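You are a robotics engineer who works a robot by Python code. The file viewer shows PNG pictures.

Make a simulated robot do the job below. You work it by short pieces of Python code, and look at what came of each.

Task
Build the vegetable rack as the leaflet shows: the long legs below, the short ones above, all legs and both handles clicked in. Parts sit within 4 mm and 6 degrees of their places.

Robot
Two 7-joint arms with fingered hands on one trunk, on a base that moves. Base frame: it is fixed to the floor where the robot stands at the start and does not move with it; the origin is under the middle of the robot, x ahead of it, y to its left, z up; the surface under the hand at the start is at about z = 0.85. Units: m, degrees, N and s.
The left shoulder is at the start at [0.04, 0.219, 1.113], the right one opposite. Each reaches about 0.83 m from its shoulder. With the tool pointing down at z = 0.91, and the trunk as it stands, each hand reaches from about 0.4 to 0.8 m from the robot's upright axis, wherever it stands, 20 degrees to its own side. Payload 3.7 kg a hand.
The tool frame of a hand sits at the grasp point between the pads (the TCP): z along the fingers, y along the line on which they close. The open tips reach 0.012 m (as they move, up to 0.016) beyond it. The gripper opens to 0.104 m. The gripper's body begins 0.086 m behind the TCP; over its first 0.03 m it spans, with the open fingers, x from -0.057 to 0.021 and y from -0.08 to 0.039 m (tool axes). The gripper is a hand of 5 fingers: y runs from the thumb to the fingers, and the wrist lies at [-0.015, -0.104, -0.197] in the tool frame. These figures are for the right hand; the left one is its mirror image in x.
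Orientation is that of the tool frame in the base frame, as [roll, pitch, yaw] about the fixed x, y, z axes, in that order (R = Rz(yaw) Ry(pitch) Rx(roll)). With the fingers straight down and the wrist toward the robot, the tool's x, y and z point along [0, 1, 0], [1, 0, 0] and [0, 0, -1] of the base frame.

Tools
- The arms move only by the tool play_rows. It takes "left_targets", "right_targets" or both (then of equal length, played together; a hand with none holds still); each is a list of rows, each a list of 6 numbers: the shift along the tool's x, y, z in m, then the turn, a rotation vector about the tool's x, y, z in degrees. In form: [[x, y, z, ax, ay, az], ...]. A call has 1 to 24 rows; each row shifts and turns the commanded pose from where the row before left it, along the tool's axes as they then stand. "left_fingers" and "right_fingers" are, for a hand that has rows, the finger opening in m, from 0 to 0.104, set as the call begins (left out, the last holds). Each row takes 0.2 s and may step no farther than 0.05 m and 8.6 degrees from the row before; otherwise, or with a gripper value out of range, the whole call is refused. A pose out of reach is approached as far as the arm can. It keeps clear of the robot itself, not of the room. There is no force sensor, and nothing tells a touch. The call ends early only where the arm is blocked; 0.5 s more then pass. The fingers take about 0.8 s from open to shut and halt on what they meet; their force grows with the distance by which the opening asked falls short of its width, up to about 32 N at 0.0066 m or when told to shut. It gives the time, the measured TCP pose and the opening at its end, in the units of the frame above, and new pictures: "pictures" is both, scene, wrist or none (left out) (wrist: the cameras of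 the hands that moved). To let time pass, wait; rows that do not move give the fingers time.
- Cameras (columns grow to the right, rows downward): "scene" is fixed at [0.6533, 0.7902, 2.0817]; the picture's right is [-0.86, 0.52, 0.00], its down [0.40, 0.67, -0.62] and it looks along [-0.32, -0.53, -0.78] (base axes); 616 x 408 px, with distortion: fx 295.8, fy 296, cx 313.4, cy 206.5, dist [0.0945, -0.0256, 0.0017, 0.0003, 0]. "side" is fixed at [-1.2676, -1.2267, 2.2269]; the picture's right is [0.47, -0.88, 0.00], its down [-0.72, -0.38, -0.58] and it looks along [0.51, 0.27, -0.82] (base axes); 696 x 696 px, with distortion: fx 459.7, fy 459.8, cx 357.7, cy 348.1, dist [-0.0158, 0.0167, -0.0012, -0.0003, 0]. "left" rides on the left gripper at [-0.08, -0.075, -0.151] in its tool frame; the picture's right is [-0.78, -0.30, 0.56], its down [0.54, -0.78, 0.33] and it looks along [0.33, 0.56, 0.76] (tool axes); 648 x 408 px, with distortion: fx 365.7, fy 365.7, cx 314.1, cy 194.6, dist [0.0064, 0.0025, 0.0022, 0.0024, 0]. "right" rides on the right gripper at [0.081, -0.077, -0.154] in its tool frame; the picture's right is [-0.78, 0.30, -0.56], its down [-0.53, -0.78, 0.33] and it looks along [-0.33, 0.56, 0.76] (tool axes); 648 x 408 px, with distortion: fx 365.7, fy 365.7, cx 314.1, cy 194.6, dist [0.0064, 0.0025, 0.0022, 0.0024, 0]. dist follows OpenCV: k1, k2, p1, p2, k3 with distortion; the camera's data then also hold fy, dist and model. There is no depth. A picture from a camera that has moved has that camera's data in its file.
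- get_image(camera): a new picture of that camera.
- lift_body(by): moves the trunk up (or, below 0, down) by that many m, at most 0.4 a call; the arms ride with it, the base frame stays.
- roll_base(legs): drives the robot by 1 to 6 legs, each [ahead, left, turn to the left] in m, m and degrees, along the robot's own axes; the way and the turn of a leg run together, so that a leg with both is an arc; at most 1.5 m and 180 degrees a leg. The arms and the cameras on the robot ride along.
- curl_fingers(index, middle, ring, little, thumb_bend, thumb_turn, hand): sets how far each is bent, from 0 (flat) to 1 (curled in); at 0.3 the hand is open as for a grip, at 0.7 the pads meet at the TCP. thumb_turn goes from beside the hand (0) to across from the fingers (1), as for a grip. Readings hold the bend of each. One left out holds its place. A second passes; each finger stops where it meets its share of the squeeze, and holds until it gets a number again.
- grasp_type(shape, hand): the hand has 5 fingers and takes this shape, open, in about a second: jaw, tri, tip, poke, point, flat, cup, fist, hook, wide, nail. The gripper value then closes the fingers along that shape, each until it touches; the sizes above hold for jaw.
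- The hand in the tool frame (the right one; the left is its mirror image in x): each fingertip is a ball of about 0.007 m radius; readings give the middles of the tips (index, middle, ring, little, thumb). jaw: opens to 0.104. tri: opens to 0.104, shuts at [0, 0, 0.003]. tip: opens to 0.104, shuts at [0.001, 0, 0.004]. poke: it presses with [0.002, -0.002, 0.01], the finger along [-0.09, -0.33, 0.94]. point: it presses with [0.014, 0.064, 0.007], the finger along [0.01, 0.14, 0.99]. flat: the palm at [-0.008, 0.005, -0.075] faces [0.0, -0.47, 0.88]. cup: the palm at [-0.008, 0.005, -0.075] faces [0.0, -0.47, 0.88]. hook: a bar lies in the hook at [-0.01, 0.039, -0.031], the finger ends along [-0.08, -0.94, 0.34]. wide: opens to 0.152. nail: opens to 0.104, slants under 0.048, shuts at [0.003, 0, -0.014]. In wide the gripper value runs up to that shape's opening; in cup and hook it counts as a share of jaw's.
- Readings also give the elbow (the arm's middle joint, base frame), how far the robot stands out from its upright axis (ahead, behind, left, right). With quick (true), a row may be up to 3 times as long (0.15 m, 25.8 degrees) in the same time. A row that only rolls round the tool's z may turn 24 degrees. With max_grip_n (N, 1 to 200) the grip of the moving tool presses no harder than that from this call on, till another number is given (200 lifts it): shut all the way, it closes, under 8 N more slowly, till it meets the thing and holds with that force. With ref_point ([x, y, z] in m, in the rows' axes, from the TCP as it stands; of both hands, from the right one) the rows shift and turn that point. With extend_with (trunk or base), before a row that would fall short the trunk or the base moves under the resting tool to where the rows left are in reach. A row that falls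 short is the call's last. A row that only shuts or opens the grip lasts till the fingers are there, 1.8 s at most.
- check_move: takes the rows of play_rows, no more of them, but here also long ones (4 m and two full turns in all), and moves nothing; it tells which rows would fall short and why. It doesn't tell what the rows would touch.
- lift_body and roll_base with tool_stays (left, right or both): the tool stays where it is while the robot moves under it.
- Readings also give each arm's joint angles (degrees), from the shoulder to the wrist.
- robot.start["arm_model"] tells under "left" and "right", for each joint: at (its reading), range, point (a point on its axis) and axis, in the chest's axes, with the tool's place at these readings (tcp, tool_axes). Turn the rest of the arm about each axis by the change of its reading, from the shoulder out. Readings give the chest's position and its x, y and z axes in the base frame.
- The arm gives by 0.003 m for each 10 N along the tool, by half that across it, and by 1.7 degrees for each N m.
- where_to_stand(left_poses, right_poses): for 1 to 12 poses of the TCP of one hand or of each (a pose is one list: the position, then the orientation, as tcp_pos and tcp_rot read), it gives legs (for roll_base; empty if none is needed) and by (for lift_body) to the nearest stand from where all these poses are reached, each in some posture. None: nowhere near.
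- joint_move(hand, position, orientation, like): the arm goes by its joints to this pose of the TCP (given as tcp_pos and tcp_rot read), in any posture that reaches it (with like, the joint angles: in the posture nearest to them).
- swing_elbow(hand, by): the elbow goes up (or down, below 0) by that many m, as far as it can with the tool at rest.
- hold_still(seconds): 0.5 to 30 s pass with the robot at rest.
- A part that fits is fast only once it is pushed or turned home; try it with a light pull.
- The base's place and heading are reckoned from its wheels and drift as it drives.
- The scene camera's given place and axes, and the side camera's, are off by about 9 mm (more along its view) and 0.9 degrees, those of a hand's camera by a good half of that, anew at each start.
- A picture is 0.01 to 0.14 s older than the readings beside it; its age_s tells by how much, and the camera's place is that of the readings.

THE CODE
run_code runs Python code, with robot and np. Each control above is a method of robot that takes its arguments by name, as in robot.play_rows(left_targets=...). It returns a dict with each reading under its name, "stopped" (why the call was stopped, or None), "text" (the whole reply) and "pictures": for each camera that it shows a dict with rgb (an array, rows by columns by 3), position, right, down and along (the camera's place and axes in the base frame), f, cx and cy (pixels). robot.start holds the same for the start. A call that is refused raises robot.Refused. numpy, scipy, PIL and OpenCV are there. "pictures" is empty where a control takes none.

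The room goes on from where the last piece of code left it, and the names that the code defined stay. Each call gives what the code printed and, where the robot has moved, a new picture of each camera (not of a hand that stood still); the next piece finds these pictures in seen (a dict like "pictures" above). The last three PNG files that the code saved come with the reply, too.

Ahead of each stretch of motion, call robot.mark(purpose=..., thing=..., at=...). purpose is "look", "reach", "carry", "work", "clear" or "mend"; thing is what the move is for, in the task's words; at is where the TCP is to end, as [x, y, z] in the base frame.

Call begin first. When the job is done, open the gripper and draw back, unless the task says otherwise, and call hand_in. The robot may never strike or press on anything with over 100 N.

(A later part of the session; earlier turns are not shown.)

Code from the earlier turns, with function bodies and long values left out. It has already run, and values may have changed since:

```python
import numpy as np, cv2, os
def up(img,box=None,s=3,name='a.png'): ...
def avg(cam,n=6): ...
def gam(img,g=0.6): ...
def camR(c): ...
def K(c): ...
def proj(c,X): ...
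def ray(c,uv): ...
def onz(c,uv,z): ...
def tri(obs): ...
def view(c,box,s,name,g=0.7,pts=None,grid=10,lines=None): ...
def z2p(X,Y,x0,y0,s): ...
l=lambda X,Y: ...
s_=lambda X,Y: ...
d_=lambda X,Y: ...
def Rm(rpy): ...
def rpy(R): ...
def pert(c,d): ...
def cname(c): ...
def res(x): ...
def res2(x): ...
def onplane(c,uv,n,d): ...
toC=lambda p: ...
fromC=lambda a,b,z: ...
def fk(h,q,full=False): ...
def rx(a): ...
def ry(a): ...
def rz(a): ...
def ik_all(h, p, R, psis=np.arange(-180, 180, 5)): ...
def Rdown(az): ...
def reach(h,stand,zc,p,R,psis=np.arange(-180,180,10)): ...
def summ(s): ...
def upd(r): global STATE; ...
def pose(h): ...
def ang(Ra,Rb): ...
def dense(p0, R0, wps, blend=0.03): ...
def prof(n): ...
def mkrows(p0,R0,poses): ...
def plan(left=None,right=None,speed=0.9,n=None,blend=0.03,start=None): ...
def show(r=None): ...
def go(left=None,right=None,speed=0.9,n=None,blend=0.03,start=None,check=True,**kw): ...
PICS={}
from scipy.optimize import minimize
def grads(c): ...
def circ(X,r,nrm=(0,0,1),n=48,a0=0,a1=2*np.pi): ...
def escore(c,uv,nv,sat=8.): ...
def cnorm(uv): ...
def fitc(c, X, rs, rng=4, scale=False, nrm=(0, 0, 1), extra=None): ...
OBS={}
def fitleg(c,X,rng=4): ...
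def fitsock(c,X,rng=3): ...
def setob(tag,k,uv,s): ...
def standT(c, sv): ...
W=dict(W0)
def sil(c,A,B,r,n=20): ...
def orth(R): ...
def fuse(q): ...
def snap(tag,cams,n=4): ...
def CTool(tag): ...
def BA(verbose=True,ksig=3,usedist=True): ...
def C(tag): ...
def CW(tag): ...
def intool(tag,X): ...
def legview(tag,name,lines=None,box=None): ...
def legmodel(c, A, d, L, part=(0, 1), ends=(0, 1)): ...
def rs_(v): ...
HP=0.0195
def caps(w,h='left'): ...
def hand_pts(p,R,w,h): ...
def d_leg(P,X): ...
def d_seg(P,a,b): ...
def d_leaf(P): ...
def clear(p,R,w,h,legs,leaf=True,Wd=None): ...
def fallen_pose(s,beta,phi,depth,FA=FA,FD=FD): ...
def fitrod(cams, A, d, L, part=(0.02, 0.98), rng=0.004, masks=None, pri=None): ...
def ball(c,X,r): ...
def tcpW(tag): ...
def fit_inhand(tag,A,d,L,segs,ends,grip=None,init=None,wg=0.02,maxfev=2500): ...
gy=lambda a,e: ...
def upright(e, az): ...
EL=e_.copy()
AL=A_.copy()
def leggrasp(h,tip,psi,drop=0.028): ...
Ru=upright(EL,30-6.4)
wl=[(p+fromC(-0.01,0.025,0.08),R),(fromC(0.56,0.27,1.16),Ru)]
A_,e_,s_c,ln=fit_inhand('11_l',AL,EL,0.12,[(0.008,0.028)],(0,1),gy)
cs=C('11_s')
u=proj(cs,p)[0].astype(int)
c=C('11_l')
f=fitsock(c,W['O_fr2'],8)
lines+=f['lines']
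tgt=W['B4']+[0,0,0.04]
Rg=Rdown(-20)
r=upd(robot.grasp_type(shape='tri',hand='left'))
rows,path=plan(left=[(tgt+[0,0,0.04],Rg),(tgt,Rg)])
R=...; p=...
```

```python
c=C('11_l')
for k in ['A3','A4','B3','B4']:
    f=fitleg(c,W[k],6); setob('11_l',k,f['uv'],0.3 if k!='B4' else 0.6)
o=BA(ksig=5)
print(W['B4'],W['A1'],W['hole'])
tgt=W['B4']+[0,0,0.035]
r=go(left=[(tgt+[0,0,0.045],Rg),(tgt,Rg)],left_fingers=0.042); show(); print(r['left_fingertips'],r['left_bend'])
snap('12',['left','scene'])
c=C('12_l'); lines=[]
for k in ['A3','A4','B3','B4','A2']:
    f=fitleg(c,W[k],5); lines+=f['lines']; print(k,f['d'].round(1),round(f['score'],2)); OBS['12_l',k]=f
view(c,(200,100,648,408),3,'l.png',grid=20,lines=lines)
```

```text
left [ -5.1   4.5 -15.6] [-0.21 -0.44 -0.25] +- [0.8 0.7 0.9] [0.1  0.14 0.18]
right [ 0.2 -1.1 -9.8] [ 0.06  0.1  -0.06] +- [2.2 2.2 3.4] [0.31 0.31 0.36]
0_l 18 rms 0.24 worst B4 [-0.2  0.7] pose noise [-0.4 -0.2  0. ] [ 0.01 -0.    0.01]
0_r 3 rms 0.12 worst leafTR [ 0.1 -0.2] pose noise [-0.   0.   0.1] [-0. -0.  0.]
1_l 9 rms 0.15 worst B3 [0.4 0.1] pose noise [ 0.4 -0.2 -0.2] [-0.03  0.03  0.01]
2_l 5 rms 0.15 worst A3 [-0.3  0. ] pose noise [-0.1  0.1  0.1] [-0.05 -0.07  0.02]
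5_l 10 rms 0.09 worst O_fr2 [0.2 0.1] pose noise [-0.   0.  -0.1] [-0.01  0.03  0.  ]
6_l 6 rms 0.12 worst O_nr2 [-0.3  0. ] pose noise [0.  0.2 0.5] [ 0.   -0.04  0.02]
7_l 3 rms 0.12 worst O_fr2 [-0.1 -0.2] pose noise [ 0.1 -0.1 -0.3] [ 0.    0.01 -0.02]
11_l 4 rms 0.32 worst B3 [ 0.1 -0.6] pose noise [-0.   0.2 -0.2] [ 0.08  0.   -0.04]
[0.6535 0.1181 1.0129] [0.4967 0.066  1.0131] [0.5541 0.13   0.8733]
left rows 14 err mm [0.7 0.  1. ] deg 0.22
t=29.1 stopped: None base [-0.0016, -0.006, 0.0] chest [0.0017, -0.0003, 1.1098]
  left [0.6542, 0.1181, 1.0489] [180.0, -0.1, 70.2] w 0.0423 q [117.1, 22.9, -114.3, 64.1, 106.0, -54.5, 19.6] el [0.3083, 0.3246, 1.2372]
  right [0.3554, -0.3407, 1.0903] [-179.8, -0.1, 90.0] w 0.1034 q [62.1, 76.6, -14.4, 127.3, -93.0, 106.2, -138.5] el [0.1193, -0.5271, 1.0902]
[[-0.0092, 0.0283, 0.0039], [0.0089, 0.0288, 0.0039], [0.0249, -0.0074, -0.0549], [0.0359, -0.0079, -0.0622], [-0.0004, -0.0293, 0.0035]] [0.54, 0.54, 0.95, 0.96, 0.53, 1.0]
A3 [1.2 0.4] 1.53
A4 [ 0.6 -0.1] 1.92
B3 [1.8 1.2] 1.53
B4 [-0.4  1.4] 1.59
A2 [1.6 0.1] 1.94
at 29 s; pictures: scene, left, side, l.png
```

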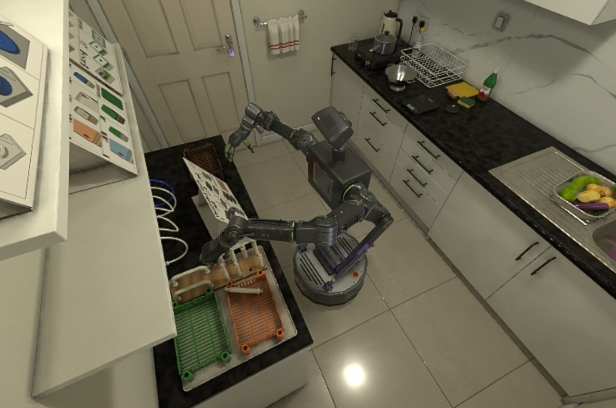

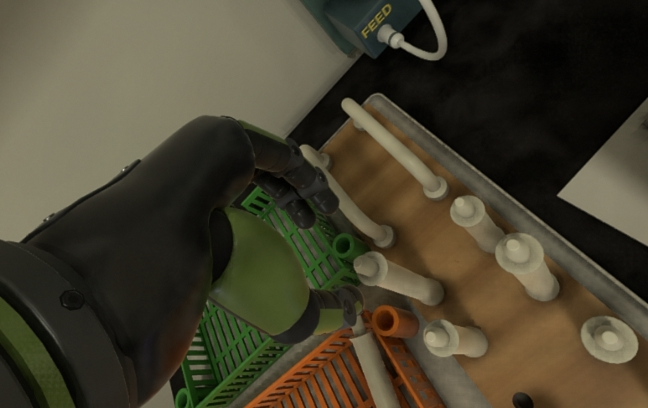

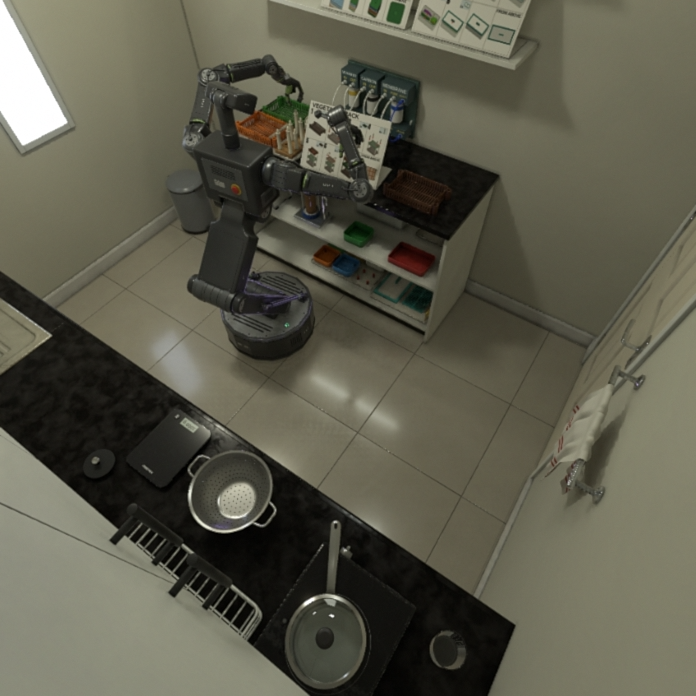

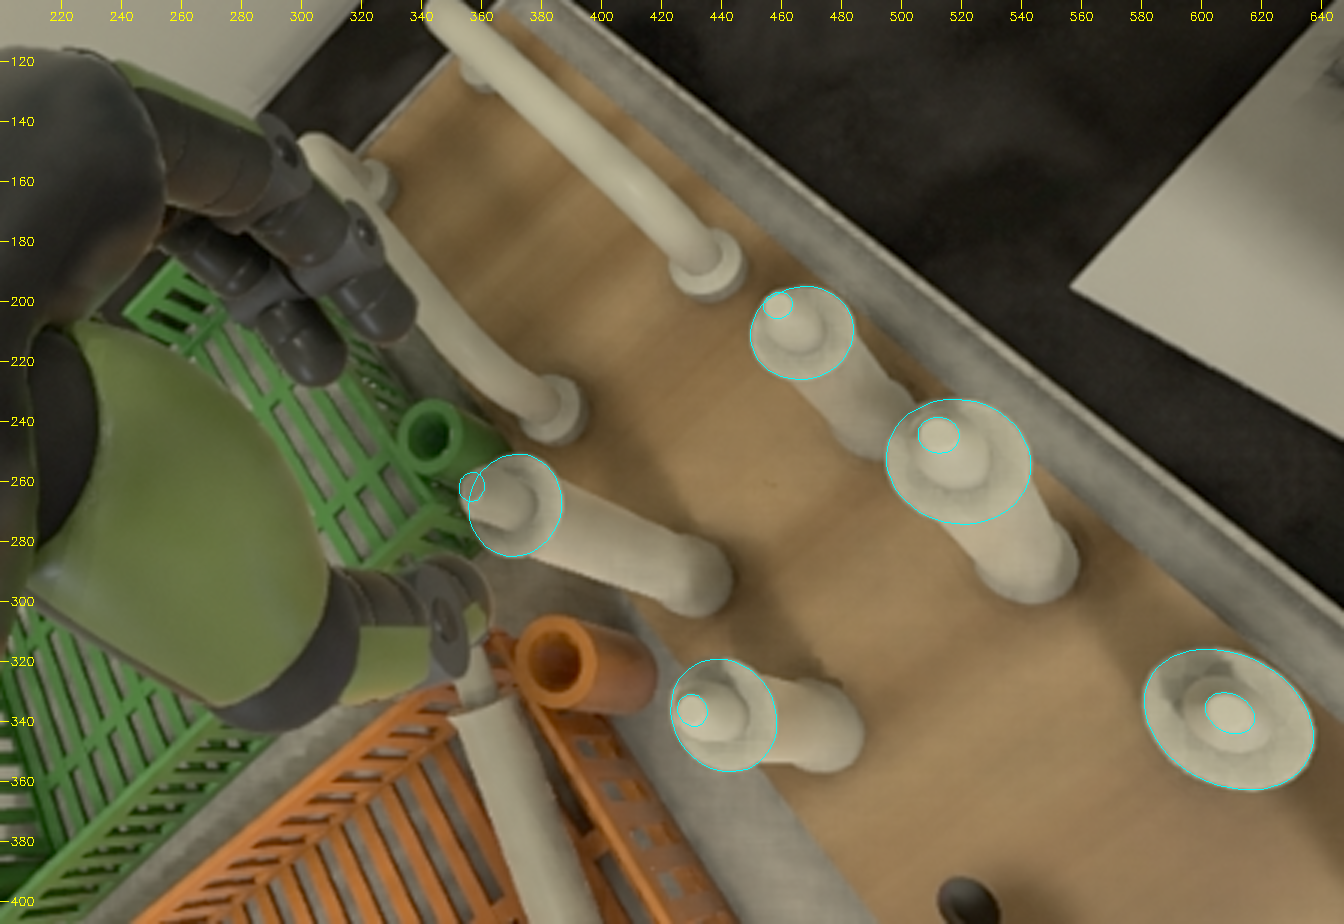

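```python
for k in ['A3','A4','B3','B4','A2']: setob('12_l',k,OBS['12_l',k]['uv'],0.3)
c=C('12_l'); f=fitsock(c,W['G_nr'],5); setob('12_l','G_nr',f['uv'],0.3); print(f['d'])
o=BA(ksig=5,verbose=False); print(intool('12_l',W['B4']))
g=W['B4']-[0,0,0.040]
r=go(left=[(g+[0,0,0.055],Rg),(g,Rg)],n=5,blend=0.01,start={'left':tcpW('12_l')})
snap('13',['left'],2)
c=C('13_l')
for k in ['A3','A4','B3']:
    f=fitleg(c,W[k],5); setob('13_l',k,f['uv'],0.3); print(k,f['d'].round(1),round(f['score'],2))
o=BA(ksig=5,verbose=False); a=intool('13_l',W['B4']); print('leg tip in tool',a,intool('13_l',W['B4']-[0,0,0.14]))
if abs(a[0])<0.002 and abs(a[1])<0.002:
    r=upd(robot.curl_fingers(index=0.663,middle=0.663,thumb_bend=0.648,hand='left')); print(r['left_fingertips'],r['left_bend'],r['left_gripper_width'],r['clock'])
    snap('14',['left'],2)
    for t in('13_l','14_l'):
        ct=CTool(t); view(ct,(250,180,470,350),5,t+'.png',grid=20,lines=legmodel(ct,a+[0,0,HP],np.array([0,0,1.]),0.12))
```

```text
[-1.4317  2.8492]
[ 0.0004 -0.0002  0.0355]
left rows 5 err mm [ 0.9 -0.6 -0.7] deg 0.20
A3 [-3.8 -0.8] 1.55
A4 [-2.5 -0.3] 1.26
B3 [-2.1  0.3] 1.68
leg tip in tool [ 0.0014 -0.0005 -0.0413] [ 0.0014 -0.0005  0.0987]
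[[-0.0057, 0.0146, 0.0048], [0.0111, 0.0139, 0.0042], [0.0249, -0.0074, -0.0549], [0.0359, -0.0079, -0.0622], [-0.0022, -0.0167, 0.0036]] [0.64, 0.65, 0.95, 0.96, 0.64, 1.0] 0.016 31.7
at 32 s; pictures: scene, left, side, 13_l.png, 14_l.png
```

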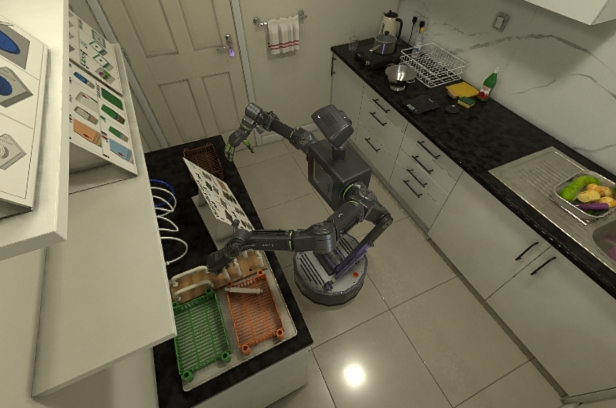

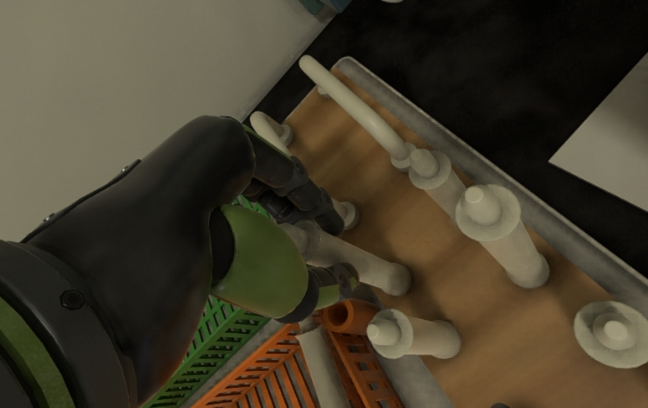

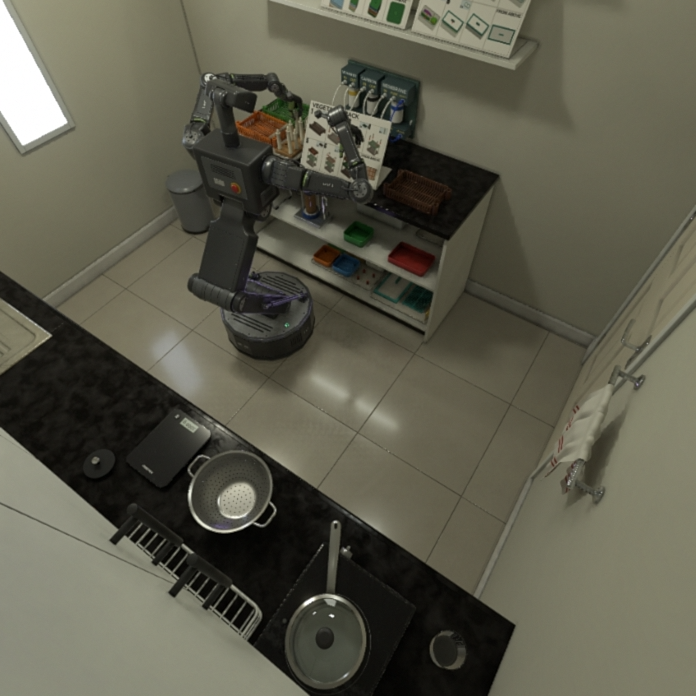

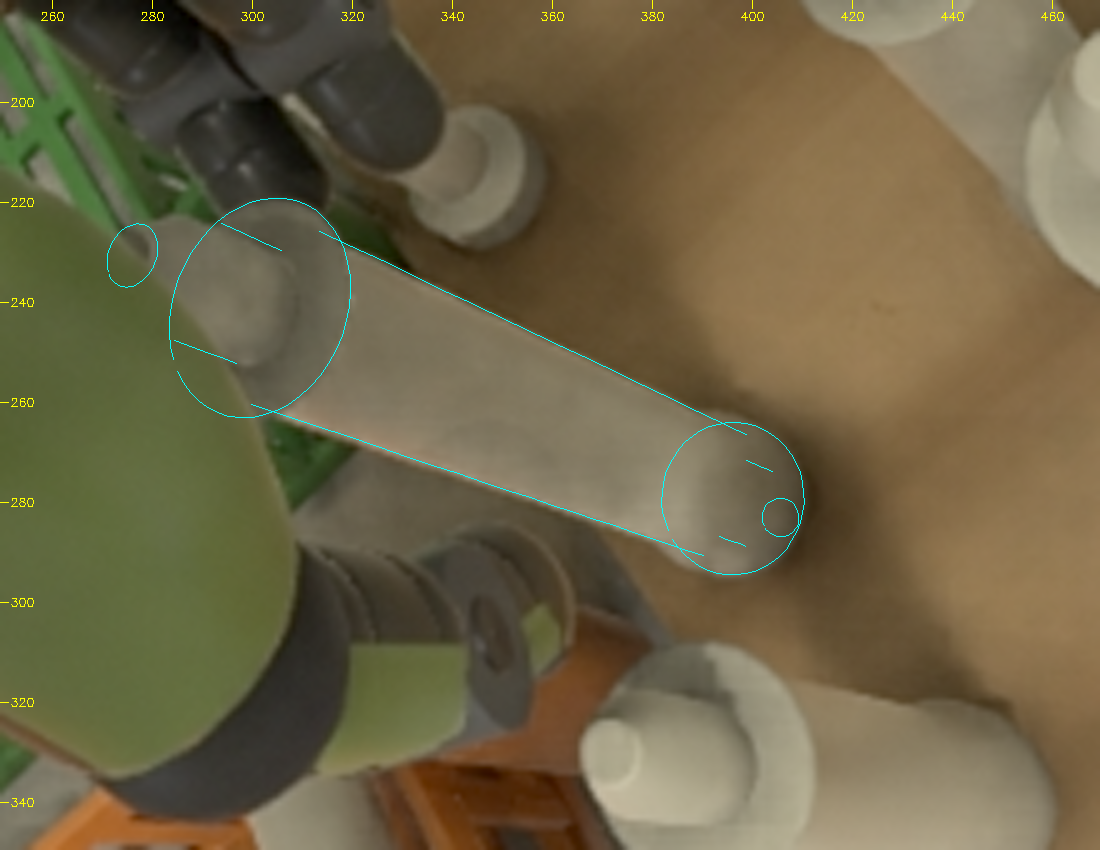

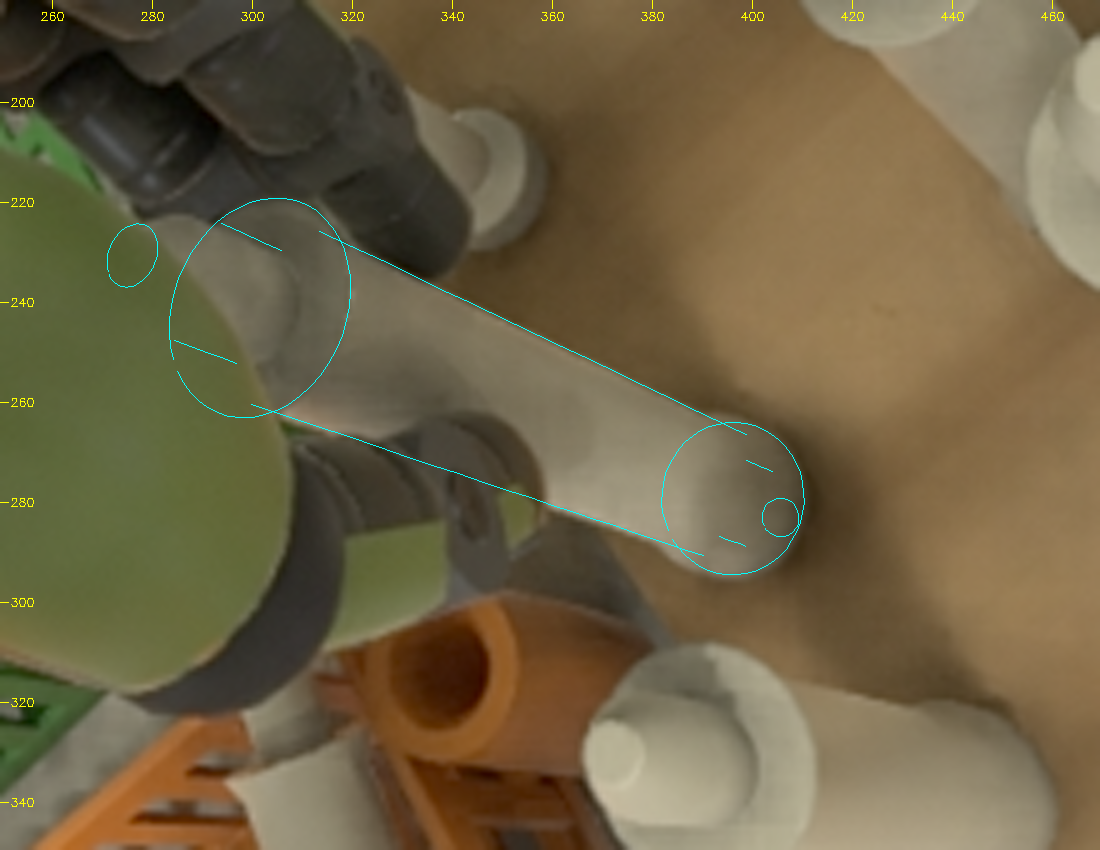

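```python
def meas(tag,A0=None,e0=(0,0,1.),L=0.12,segs=((0.055,0.112),)):
    # pose of a leg held along the tool's z: lower collar and shaft edges; height fixed by A0
    c=CTool(tag); A0=np.array(A0,float); e0=np.array(e0,float); B0=A0+e0*L
    def par(x):
        a=A0+np.r_[x[0],x[1],0]*0.001; b=B0+np.r_[x[2],x[3],0]*0.001; return a,(b-a)/np.linalg.norm(b-a)
    def model(a,e):
        out=[]
        for s0,s1 in segs: out+=[(l_,None,1.) for l_ in sil(c,a+e*s0,a+e*(s1+L-0.12),0.0094)]
        U=proj(c,circ(a+e*L,0.0112,e)); dirn=proj(c,a+e*L)[0]-proj(c,a)[0]; dirn/=np.linalg.norm(dirn); V=U-U.mean(0); m=V@dirn>-0.1*np.linalg.norm(V,axis=1)
        out.append((U,m,2.))
        U=proj(c,circ(a,0.0112,e)); V=U-U.mean(0); m=(V@np.array([0.5*(1 if c['cam']=='left' else -1),-0.85])>-0.1*np.linalg.norm(V,axis=1)); out.append((U,m,1.))
        return out
    def sc(x):
        s=0
        for l_,m,w_ in model(*par(x)):
            s+=w_*(escore(c,l_,cnorm(l_)[2]).mean() if m is None else escore(c,l_[m],cnorm(l_)[m]).mean())
        return -s+0.01*(x[0]**2+x[1]**2)
    g=np.arange(-14,14.1,1.0); best=min(((sc([0,0,i,j]),i,j) for i in g for j in g))
    x0=np.array([0,0,best[1],best[2]],float)
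    for k in range(2): x0=minimize(sc,x0,method='Nelder-Mead',options=dict(initial_simplex=x0+np.vstack([np.zeros(4),np.eye(4)*0.6]),xatol=0.02,fatol=1e-4)).x
    a,e=par(x0); return a,e,-sc(x0),[l_ for l_,m,w_ in model(a,e)]
A0=a+[0,0,HP]
r=upd(robot.play_rows(left_targets=[[0,0,-0.004,0,0,0],[0,0,-0.008,0,0,0]])); print(r['left_fingertips'],r['left_bend'],r['clock'])
snap('15',['left'],1)
r=upd(robot.hold_still(seconds=2)); print(r['left_fingertips'],r['left_bend'],r['clock'])
snap('16',['left'],1)
for t in('15_l','16_l'):
    A_,e_,s_c,ln=meas(t,A0); print(t,A_,A_+e_*0.12,s_c)
    view(CTool(t),(250,180,470,350),5,t+'.png',grid=20,lines=ln)
```

```text
[[-0.0059, 0.0108, 0.0041], [0.0111, 0.0139, 0.0042], [0.0249, -0.0074, -0.0549], [0.0359, -0.0079, -0.0622], [-0.001, -0.0161, 0.0026]] [0.67, 0.65, 0.95, 0.96, 0.65, 1.0] 32.6
[[-0.0061, 0.0125, 0.0034], [0.0097, 0.0131, 0.0036], [0.0249, -0.0074, -0.0549], [0.0359, -0.0079, -0.0622], [0.001, -0.0162, 0.0045]] [0.66, 0.65, 0.95, 0.96, 0.66, 1.0] 34.6
15_l [ 0.0036 -0.0052 -0.0218] [ 0.0003 -0.0025  0.0981] 8.289843678542965
16_l [ 0.0026 -0.0017 -0.0218] [ 0.0012 -0.0029  0.0982] 7.1850201441236745
at 35 s; pictures: scene, left, side, 15_l.png, 16_l.png
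```

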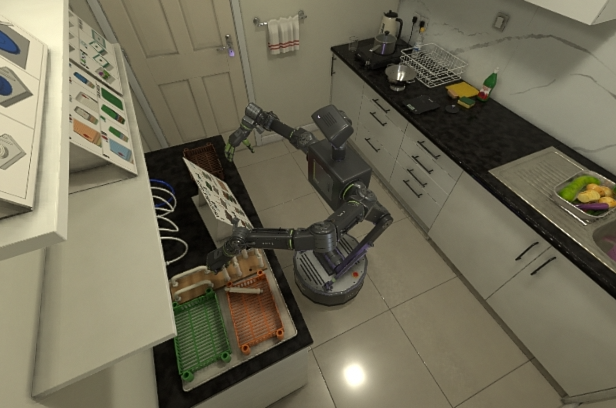

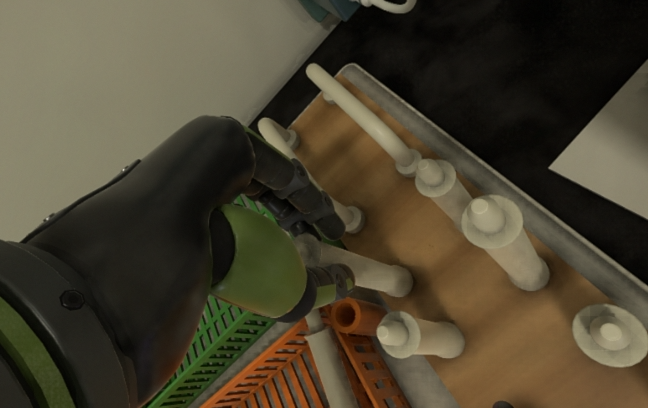

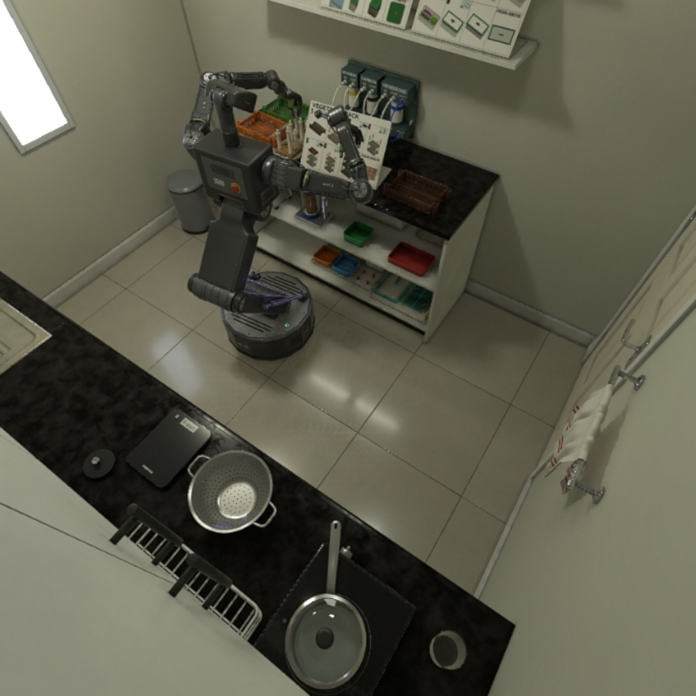

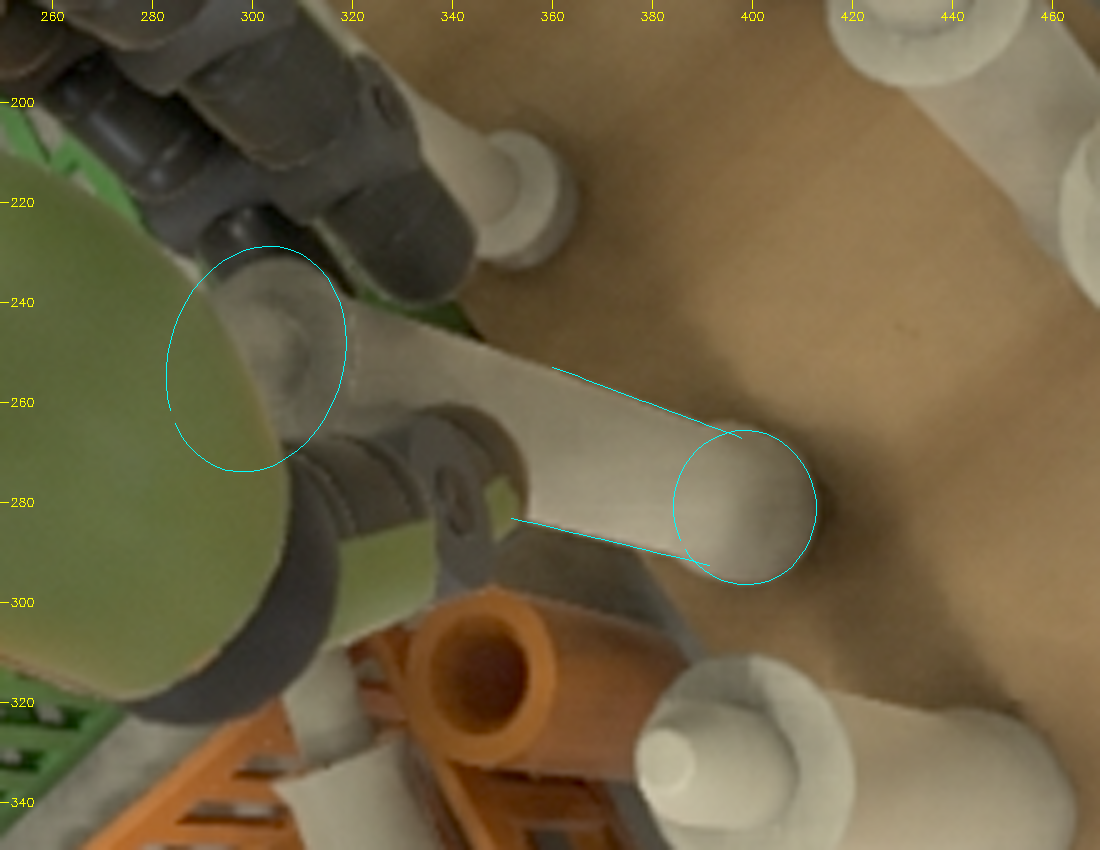

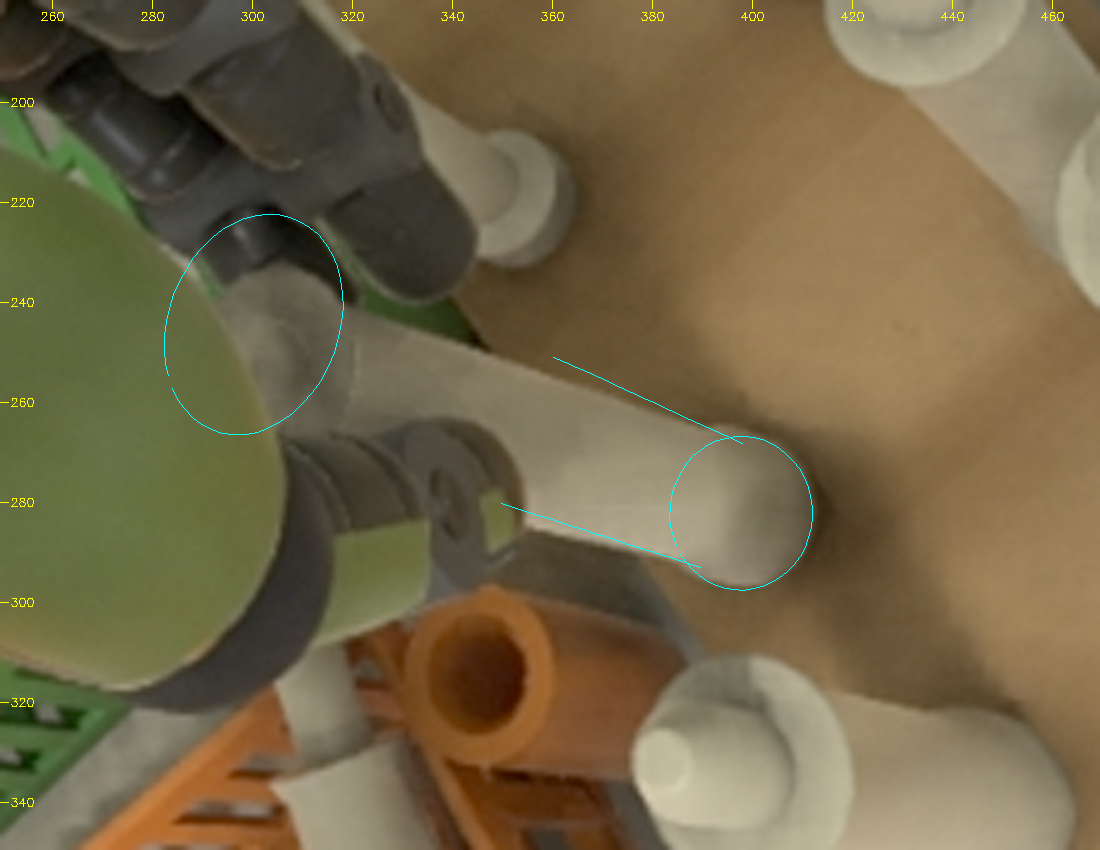

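```python
robot.mark(purpose='mend',thing='long leg',at=[float(a) for a in g])
r=upd(robot.play_rows(left_targets=[[0.0005,0,0.007,0,0,0],[0.0005,0,0.004,0,0,0]]))
r=upd(robot.curl_fingers(index=0.60,middle=0.60,thumb_bend=0.60,hand='left')); print(r['left_fingertips'],r['left_bend'],r['clock'])
snap('17',['left'],2)
c=C('17_l')
for k in ['A3','A4','B3']:
    f=fitleg(c,W[k],5); setob('17_l',k,f['uv'],0.3); print(k,f['d'].round(1),round(f['score'],2))
o=BA(ksig=5,verbose=False); a=intool('17_l',W['B4']); print('leg tip in tool',a)
A0=a+[0,0,HP]; A_,e_,s_c,ln=meas('17_l',A0,segs=((0.01,0.112),)); print(A_,A_+e_*0.12,s_c)
view(CTool('17_l'),(250,180,470,350),5,'l.png',grid=20,lines=ln)
```

```text
[[-0.0062, 0.0197, 0.0042], [0.0116, 0.0198, 0.0033], [0.0249, -0.0074, -0.0549], [0.0359, -0.0079, -0.0622], [0.0018, -0.0204, 0.0031]] [0.6, 0.6, 0.95, 0.96, 0.61, 1.0] 36.6
A3 [-1.1  0.9] 1.59
A4 [-0.6  1.1] 1.17
B3 [-0.7  0.8] 1.71
leg tip in tool [-0.0004 -0.     -0.0382]
[ 0.0003  0.0001 -0.0187] [0.0006 0.     0.1013] 8.524264251874
at 37 s; pictures: scene, left, side, l.png
```

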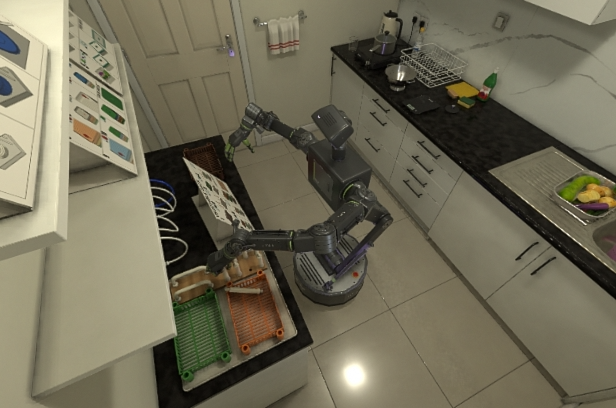

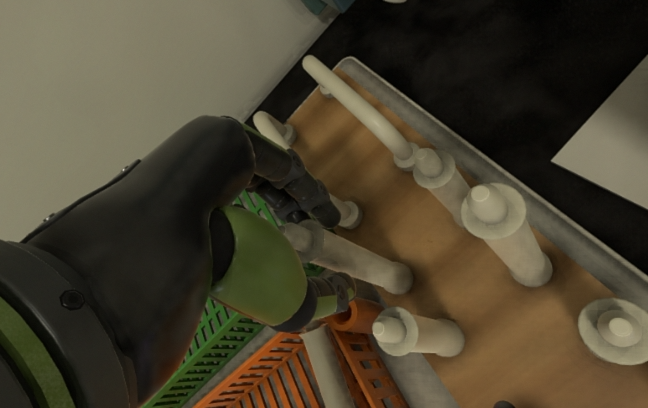

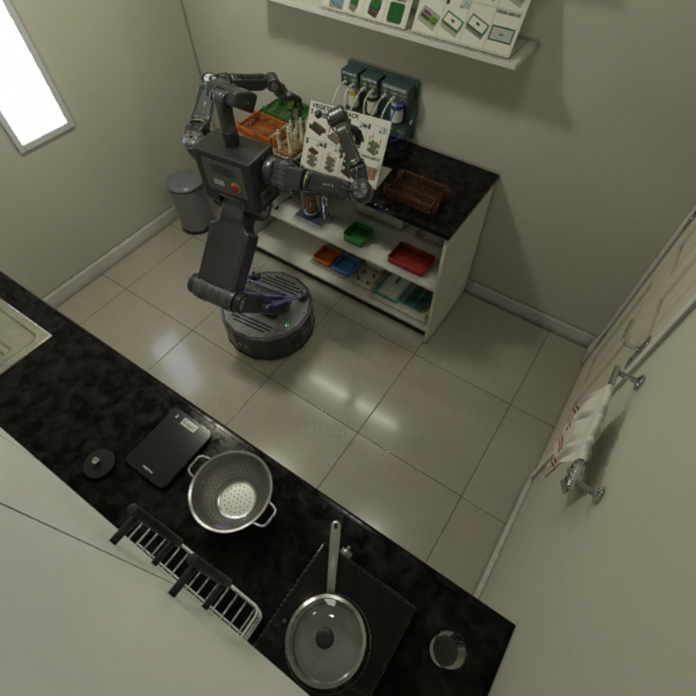

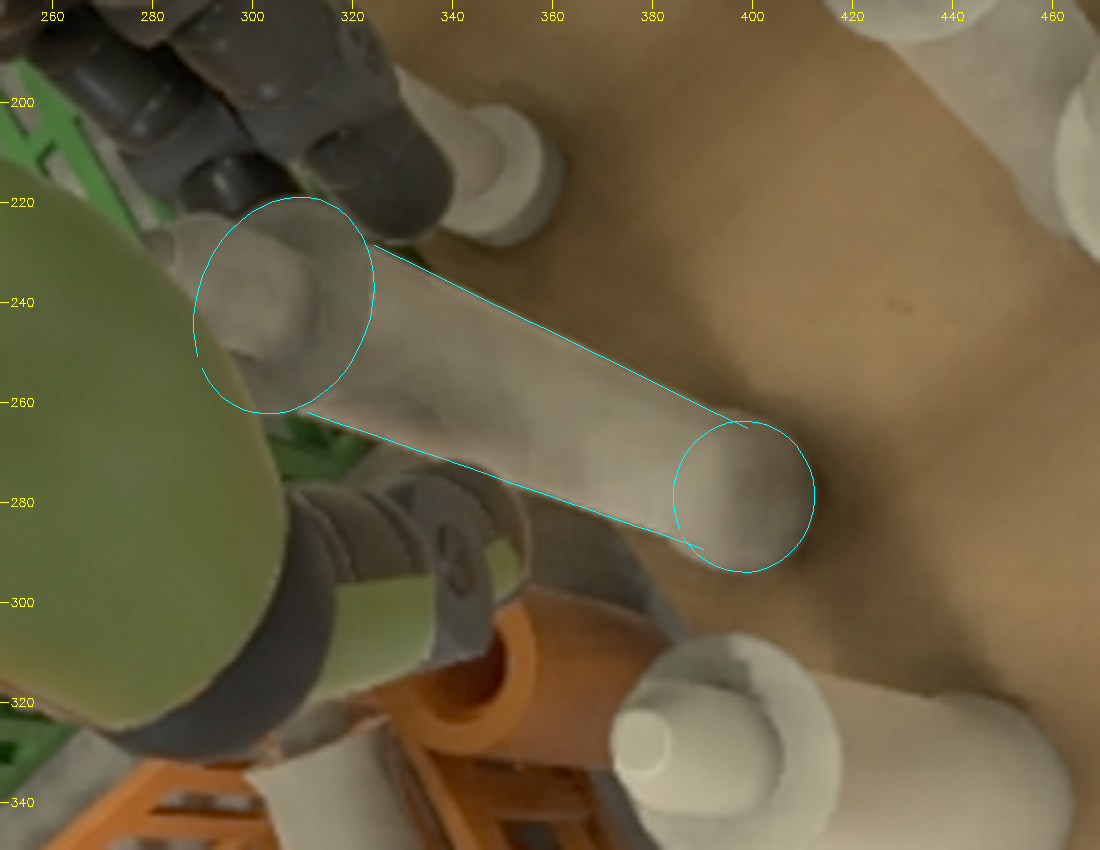

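```python
GR=dict(index=0.650,middle=0.665,thumb_bend=0.651)
r=upd(robot.curl_fingers(hand='left',**GR)); print(r['left_fingertips'],r['left_bend'],r['clock'])
snap('18',['left'],1)
robot.mark(purpose='carry',thing='long leg',at=[float(a) for a in fromC(0.45,0.36,1.17)])
r=upd(robot.play_rows(left_targets=[[0,0,-0.005,0,0,0],[0,0,-0.009,0,0,0]])); print(r['left_fingertips'],r['left_bend'],r['clock'])
snap('19',['left'],1)
r=upd(robot.hold_still(seconds=2.5)); print(r['left_fingertips'],r['left_bend'],r['clock'])
snap('20',['left'],1)
for t in('18_l','19_l','20_l'):
    A_,e_,s_c,ln=meas(t,A0); print(t,A_,A_+e_*0.12,s_c)
    view(CTool(t),(250,180,470,350),5,t+'.png',grid=20,lines=ln)
```

```text
[[-0.0059, 0.0129, 0.0048], [0.0108, 0.0124, 0.0045], [0.0249, -0.0074, -0.0549], [0.0359, -0.0079, -0.0622], [0.0005, -0.0169, 0.0022]] [0.66, 0.65, 0.95, 0.96, 0.63, 1.0] 37.9
[[-0.0063, 0.0148, 0.0035], [0.0108, 0.0124, 0.0045], [0.0249, -0.0074, -0.0549], [0.0359, -0.0079, -0.0622], [0.0004, -0.0154, 0.0029]] [0.64, 0.65, 0.95, 0.96, 0.64, 1.0] 38.7
[[-0.0063, 0.0148, 0.0035], [0.0108, 0.0124, 0.0045], [0.0249, -0.0074, -0.0549], [0.0359, -0.0079, -0.0622], [0.0004, -0.0154, 0.0029]] [0.64, 0.65, 0.95, 0.96, 0.64, 1.0] 41.2
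18_l [ 0.0015 -0.0012 -0.0187] [ 0.0005 -0.0014  0.1013] 8.704968841626465
19_l [ 0.0012  0.0017 -0.0187] [-0.002  -0.      0.1012] 9.177578270043503
20_l [ 0.0012  0.0017 -0.0187] [-0.0018  0.      0.1012] 9.202857469884794
at 41 s; pictures: scene, left, side, 18_l.png, 19_l.png, 20_l.png
```

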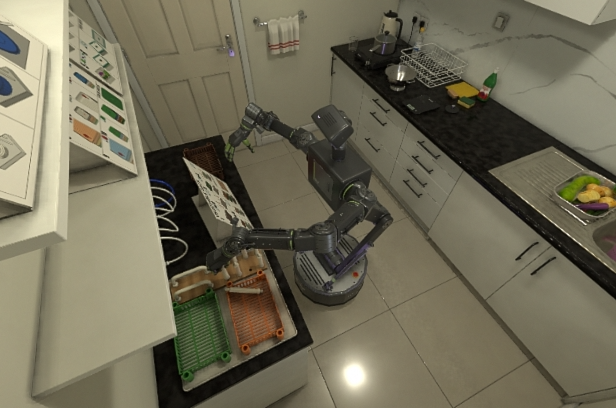

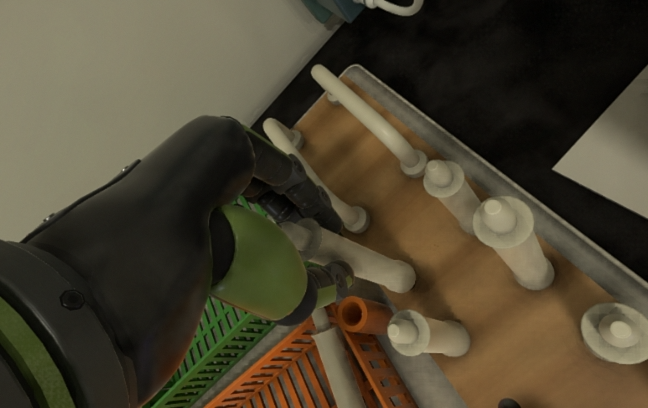

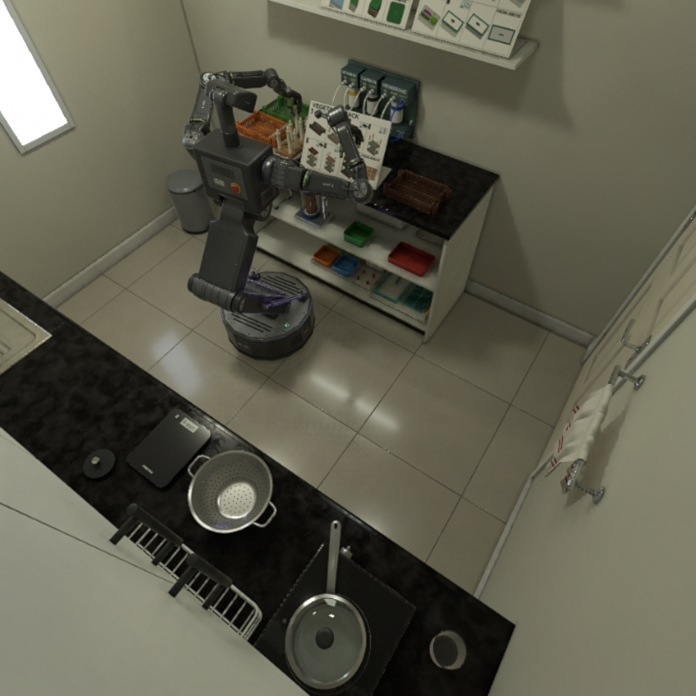

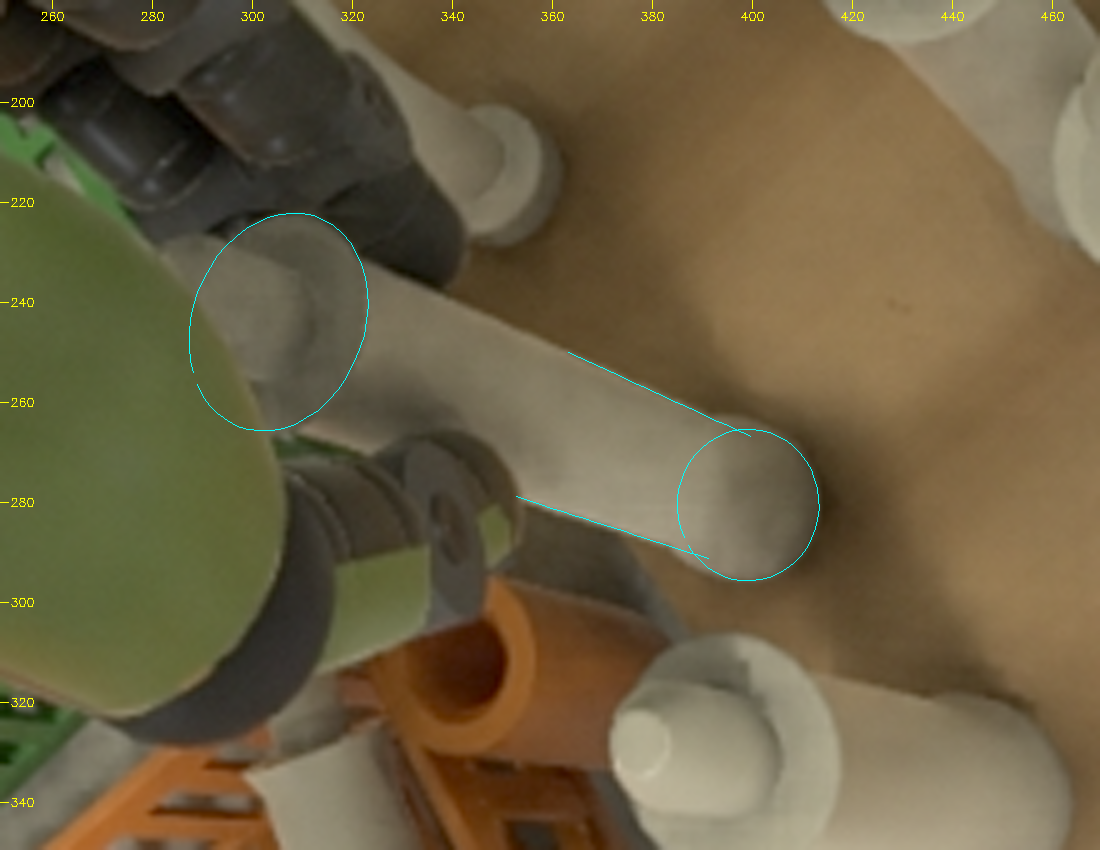

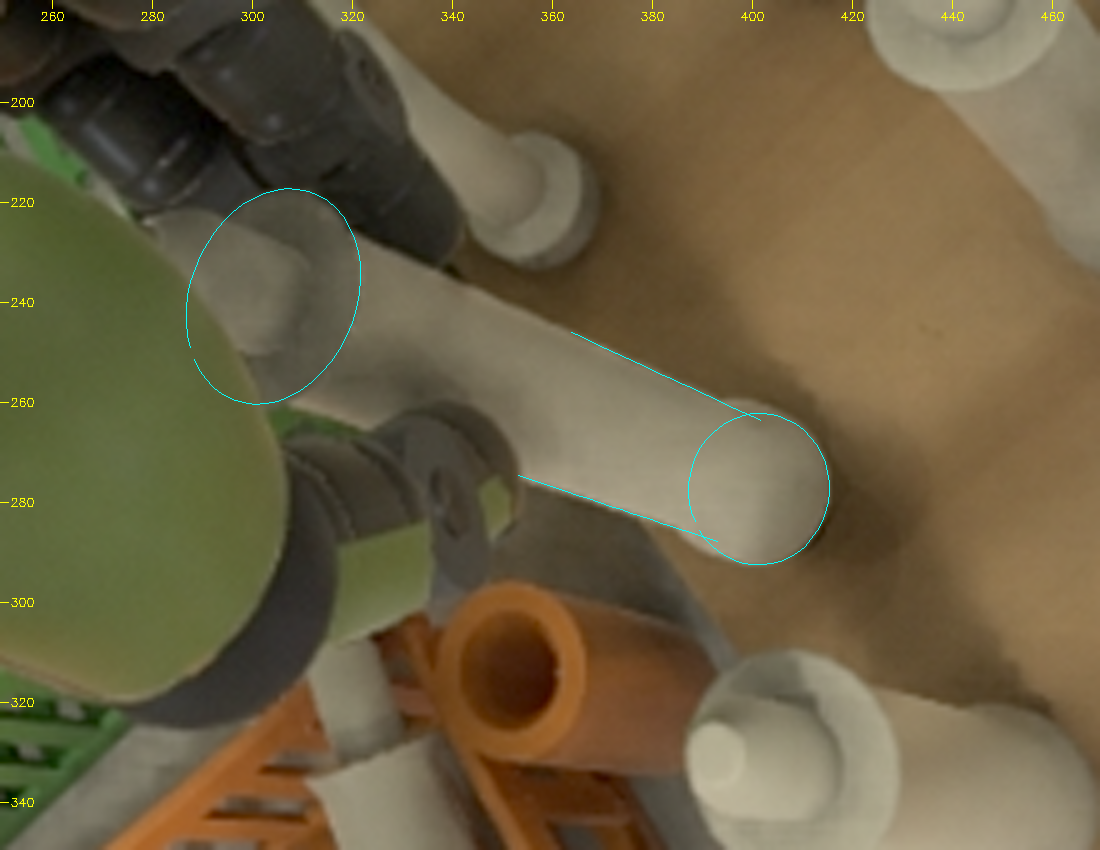

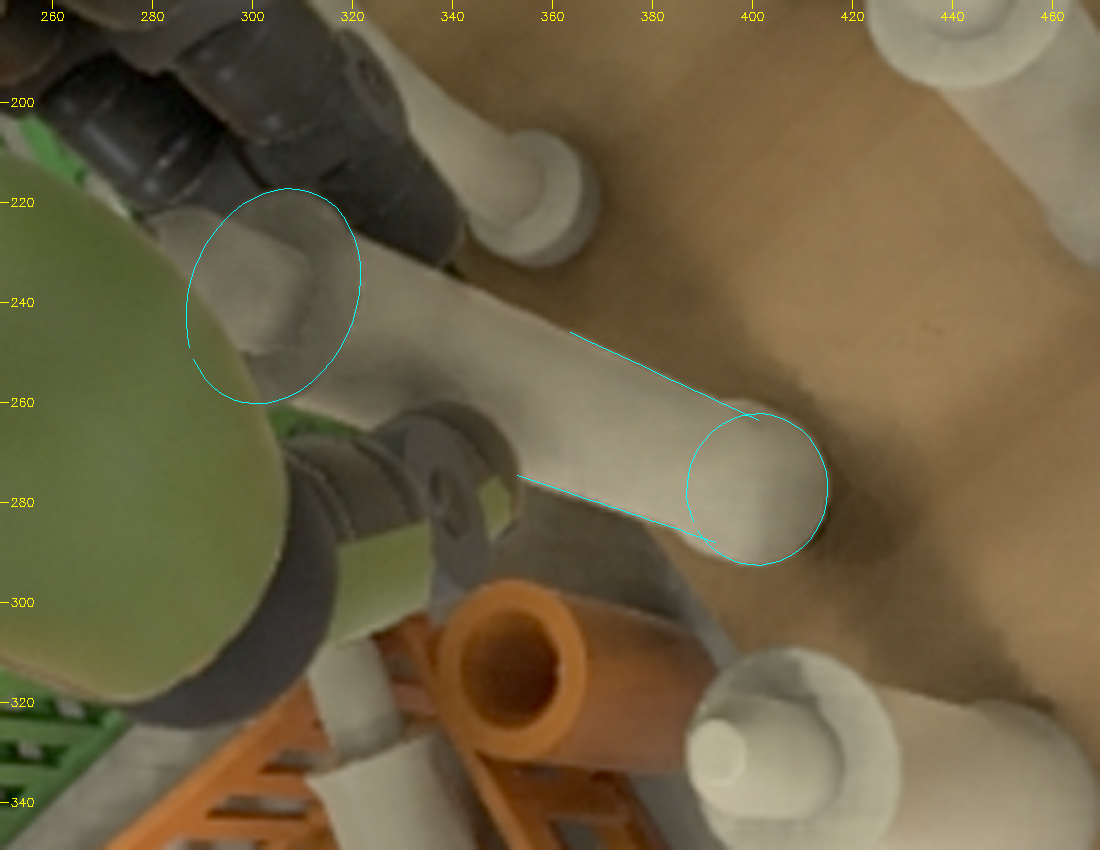

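```python
p,R=pose('left'); pc=fromC(0.46,0.36,1.17)
RgR=Rdown(15-6.4); tgt=W['A1']+[0,0,0.04]
robot.mark(purpose='reach',thing='long leg',at=[float(a) for a in W['A1']-[0,0,0.04]])
wl=[(p+[0,0,0.12],R),(pc,Rdown(-6.4))]; wr=[(fromC(0.44,0.0,1.10),Rdown(5)),(tgt,RgR)]
rows,path=plan(left=wl,right=wr,speed=0.65); print(len(rows['left_targets']))
for (p,R),(q,Q) in list(zip(path['left'],path['right']))[::2]:
    Pl=hand_pts(p,R,0.015,'left'); Pr=hand_pts(q,Q,0.05,'right')
    dd=(np.linalg.norm(Pl[1][:,None]-Pr[1][None],axis=2)-Pl[2][:,None]-Pr[2][None]).min()
    print(toC(p).round(3),toC(q).round(3),clear(q,Q,0.07,'right',['A1','A3']),'hands %.3f'%dd)
r=go(left=wl,right=wr,speed=0.65,right_fingers=0.042); show(); print(r['left_fingertips'])
snap('21',['left','right'])
A_,e_,s_c,ln=meas('21_l',A0); print(A_,A_+e_*0.12,s_c)
view(CTool('21_l'),(250,180,470,350),4,'l.png',grid=20,lines=ln)
c=C('21_r'); lines=[]
for k in ['A1','A2','A3','A4','B1','B3']:
    f=fitleg(c,W[k],8); lines+=f['lines']; print(k,f['d'].round(1),round(f['score'],2)); OBS['21_r',k]=f
view(c,(0,0,400,408),3,'r.png',grid=20,lines=lines)
```

```text
16
[0.637 0.192 1.   ] [ 0.393 -0.288  1.091] {'A1': '395i', 'A3': '417i', 'leaf': '153i'} hands 0.371
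[0.637 0.192 1.046] [ 0.402 -0.235  1.092] {'A1': '342i', 'A3': '366i', 'leaf': '141m'} hands 0.318
[0.635 0.194 1.096] [ 0.412 -0.174  1.094] {'A1': '283i', 'A3': '309i', 'leaf': '127m'} hands 0.266
[0.609 0.218 1.12 ] [ 0.422 -0.113  1.096] {'A1': '226i', 'A3': '254i', 'leaf': '113m'} hands 0.217
[0.572 0.254 1.132] [ 0.432 -0.051  1.098] {'A1': '168i', 'A3': '201i', 'leaf': '98m'} hands 0.170
[0.535 0.289 1.145] [0.444 0.009 1.095] {'A1': '115i', 'A3': '151i', 'leaf': '79m'} hands 0.127
[0.499 0.323 1.157] [0.464 0.064 1.075] {'A1': '65i', 'A3': '99i', 'leaf': '47r'} hands 0.099
[0.467 0.354 1.168] [0.482 0.111 1.057] {'A1': '45i', 'A3': '62m', 'leaf': '39l'} hands 0.091
left rows 16 err mm [ 1.4  0.5 -2.1] deg 0.36
right rows 16 err mm [-0.5  1.2  2.6] deg 0.44
t=45.6 stopped: None base [-0.0016, -0.006, 0.0] chest [0.0025, 0.0027, 1.1131]
  left [0.4987, 0.307, 1.1679] [-180.0, -0.2, 83.3] w 0.0153 q [145.3, 56.0, -117.9, 93.0, 103.0, -75.1, 27.1] el [0.1561, 0.4749, 1.2651]
  right [0.4961, 0.0673, 1.0559] [179.7, 0.3, 98.5] w 0.0419 q [104.0, 8.6, -80.5, 90.9, -111.8, 90.8, -107.6] el [0.3441, -0.2443, 1.1912]
[[-0.0063, 0.0148, 0.0035], [0.0108, 0.0124, 0.0045], [0.0249, -0.0074, -0.0549], [0.0359, -0.0079, -0.0622], [0.0004, -0.0154, 0.0029]]
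[ 0.0015  0.0017 -0.0187] [-0.0022 -0.0003  0.1012] 9.601234550795334
A1 [ 4.6 -0.2] 1.83
A2 [3.2 0. ] 1.48
A3 [ 7. -0.] 0.87
A4 [1.1 0.1] 1.18
B1 [4.5 0.4] 2.0
B3 [2.1 1.1] 1.54
at 46 s; pictures: scene, right, left, side, l.png, r.png
```

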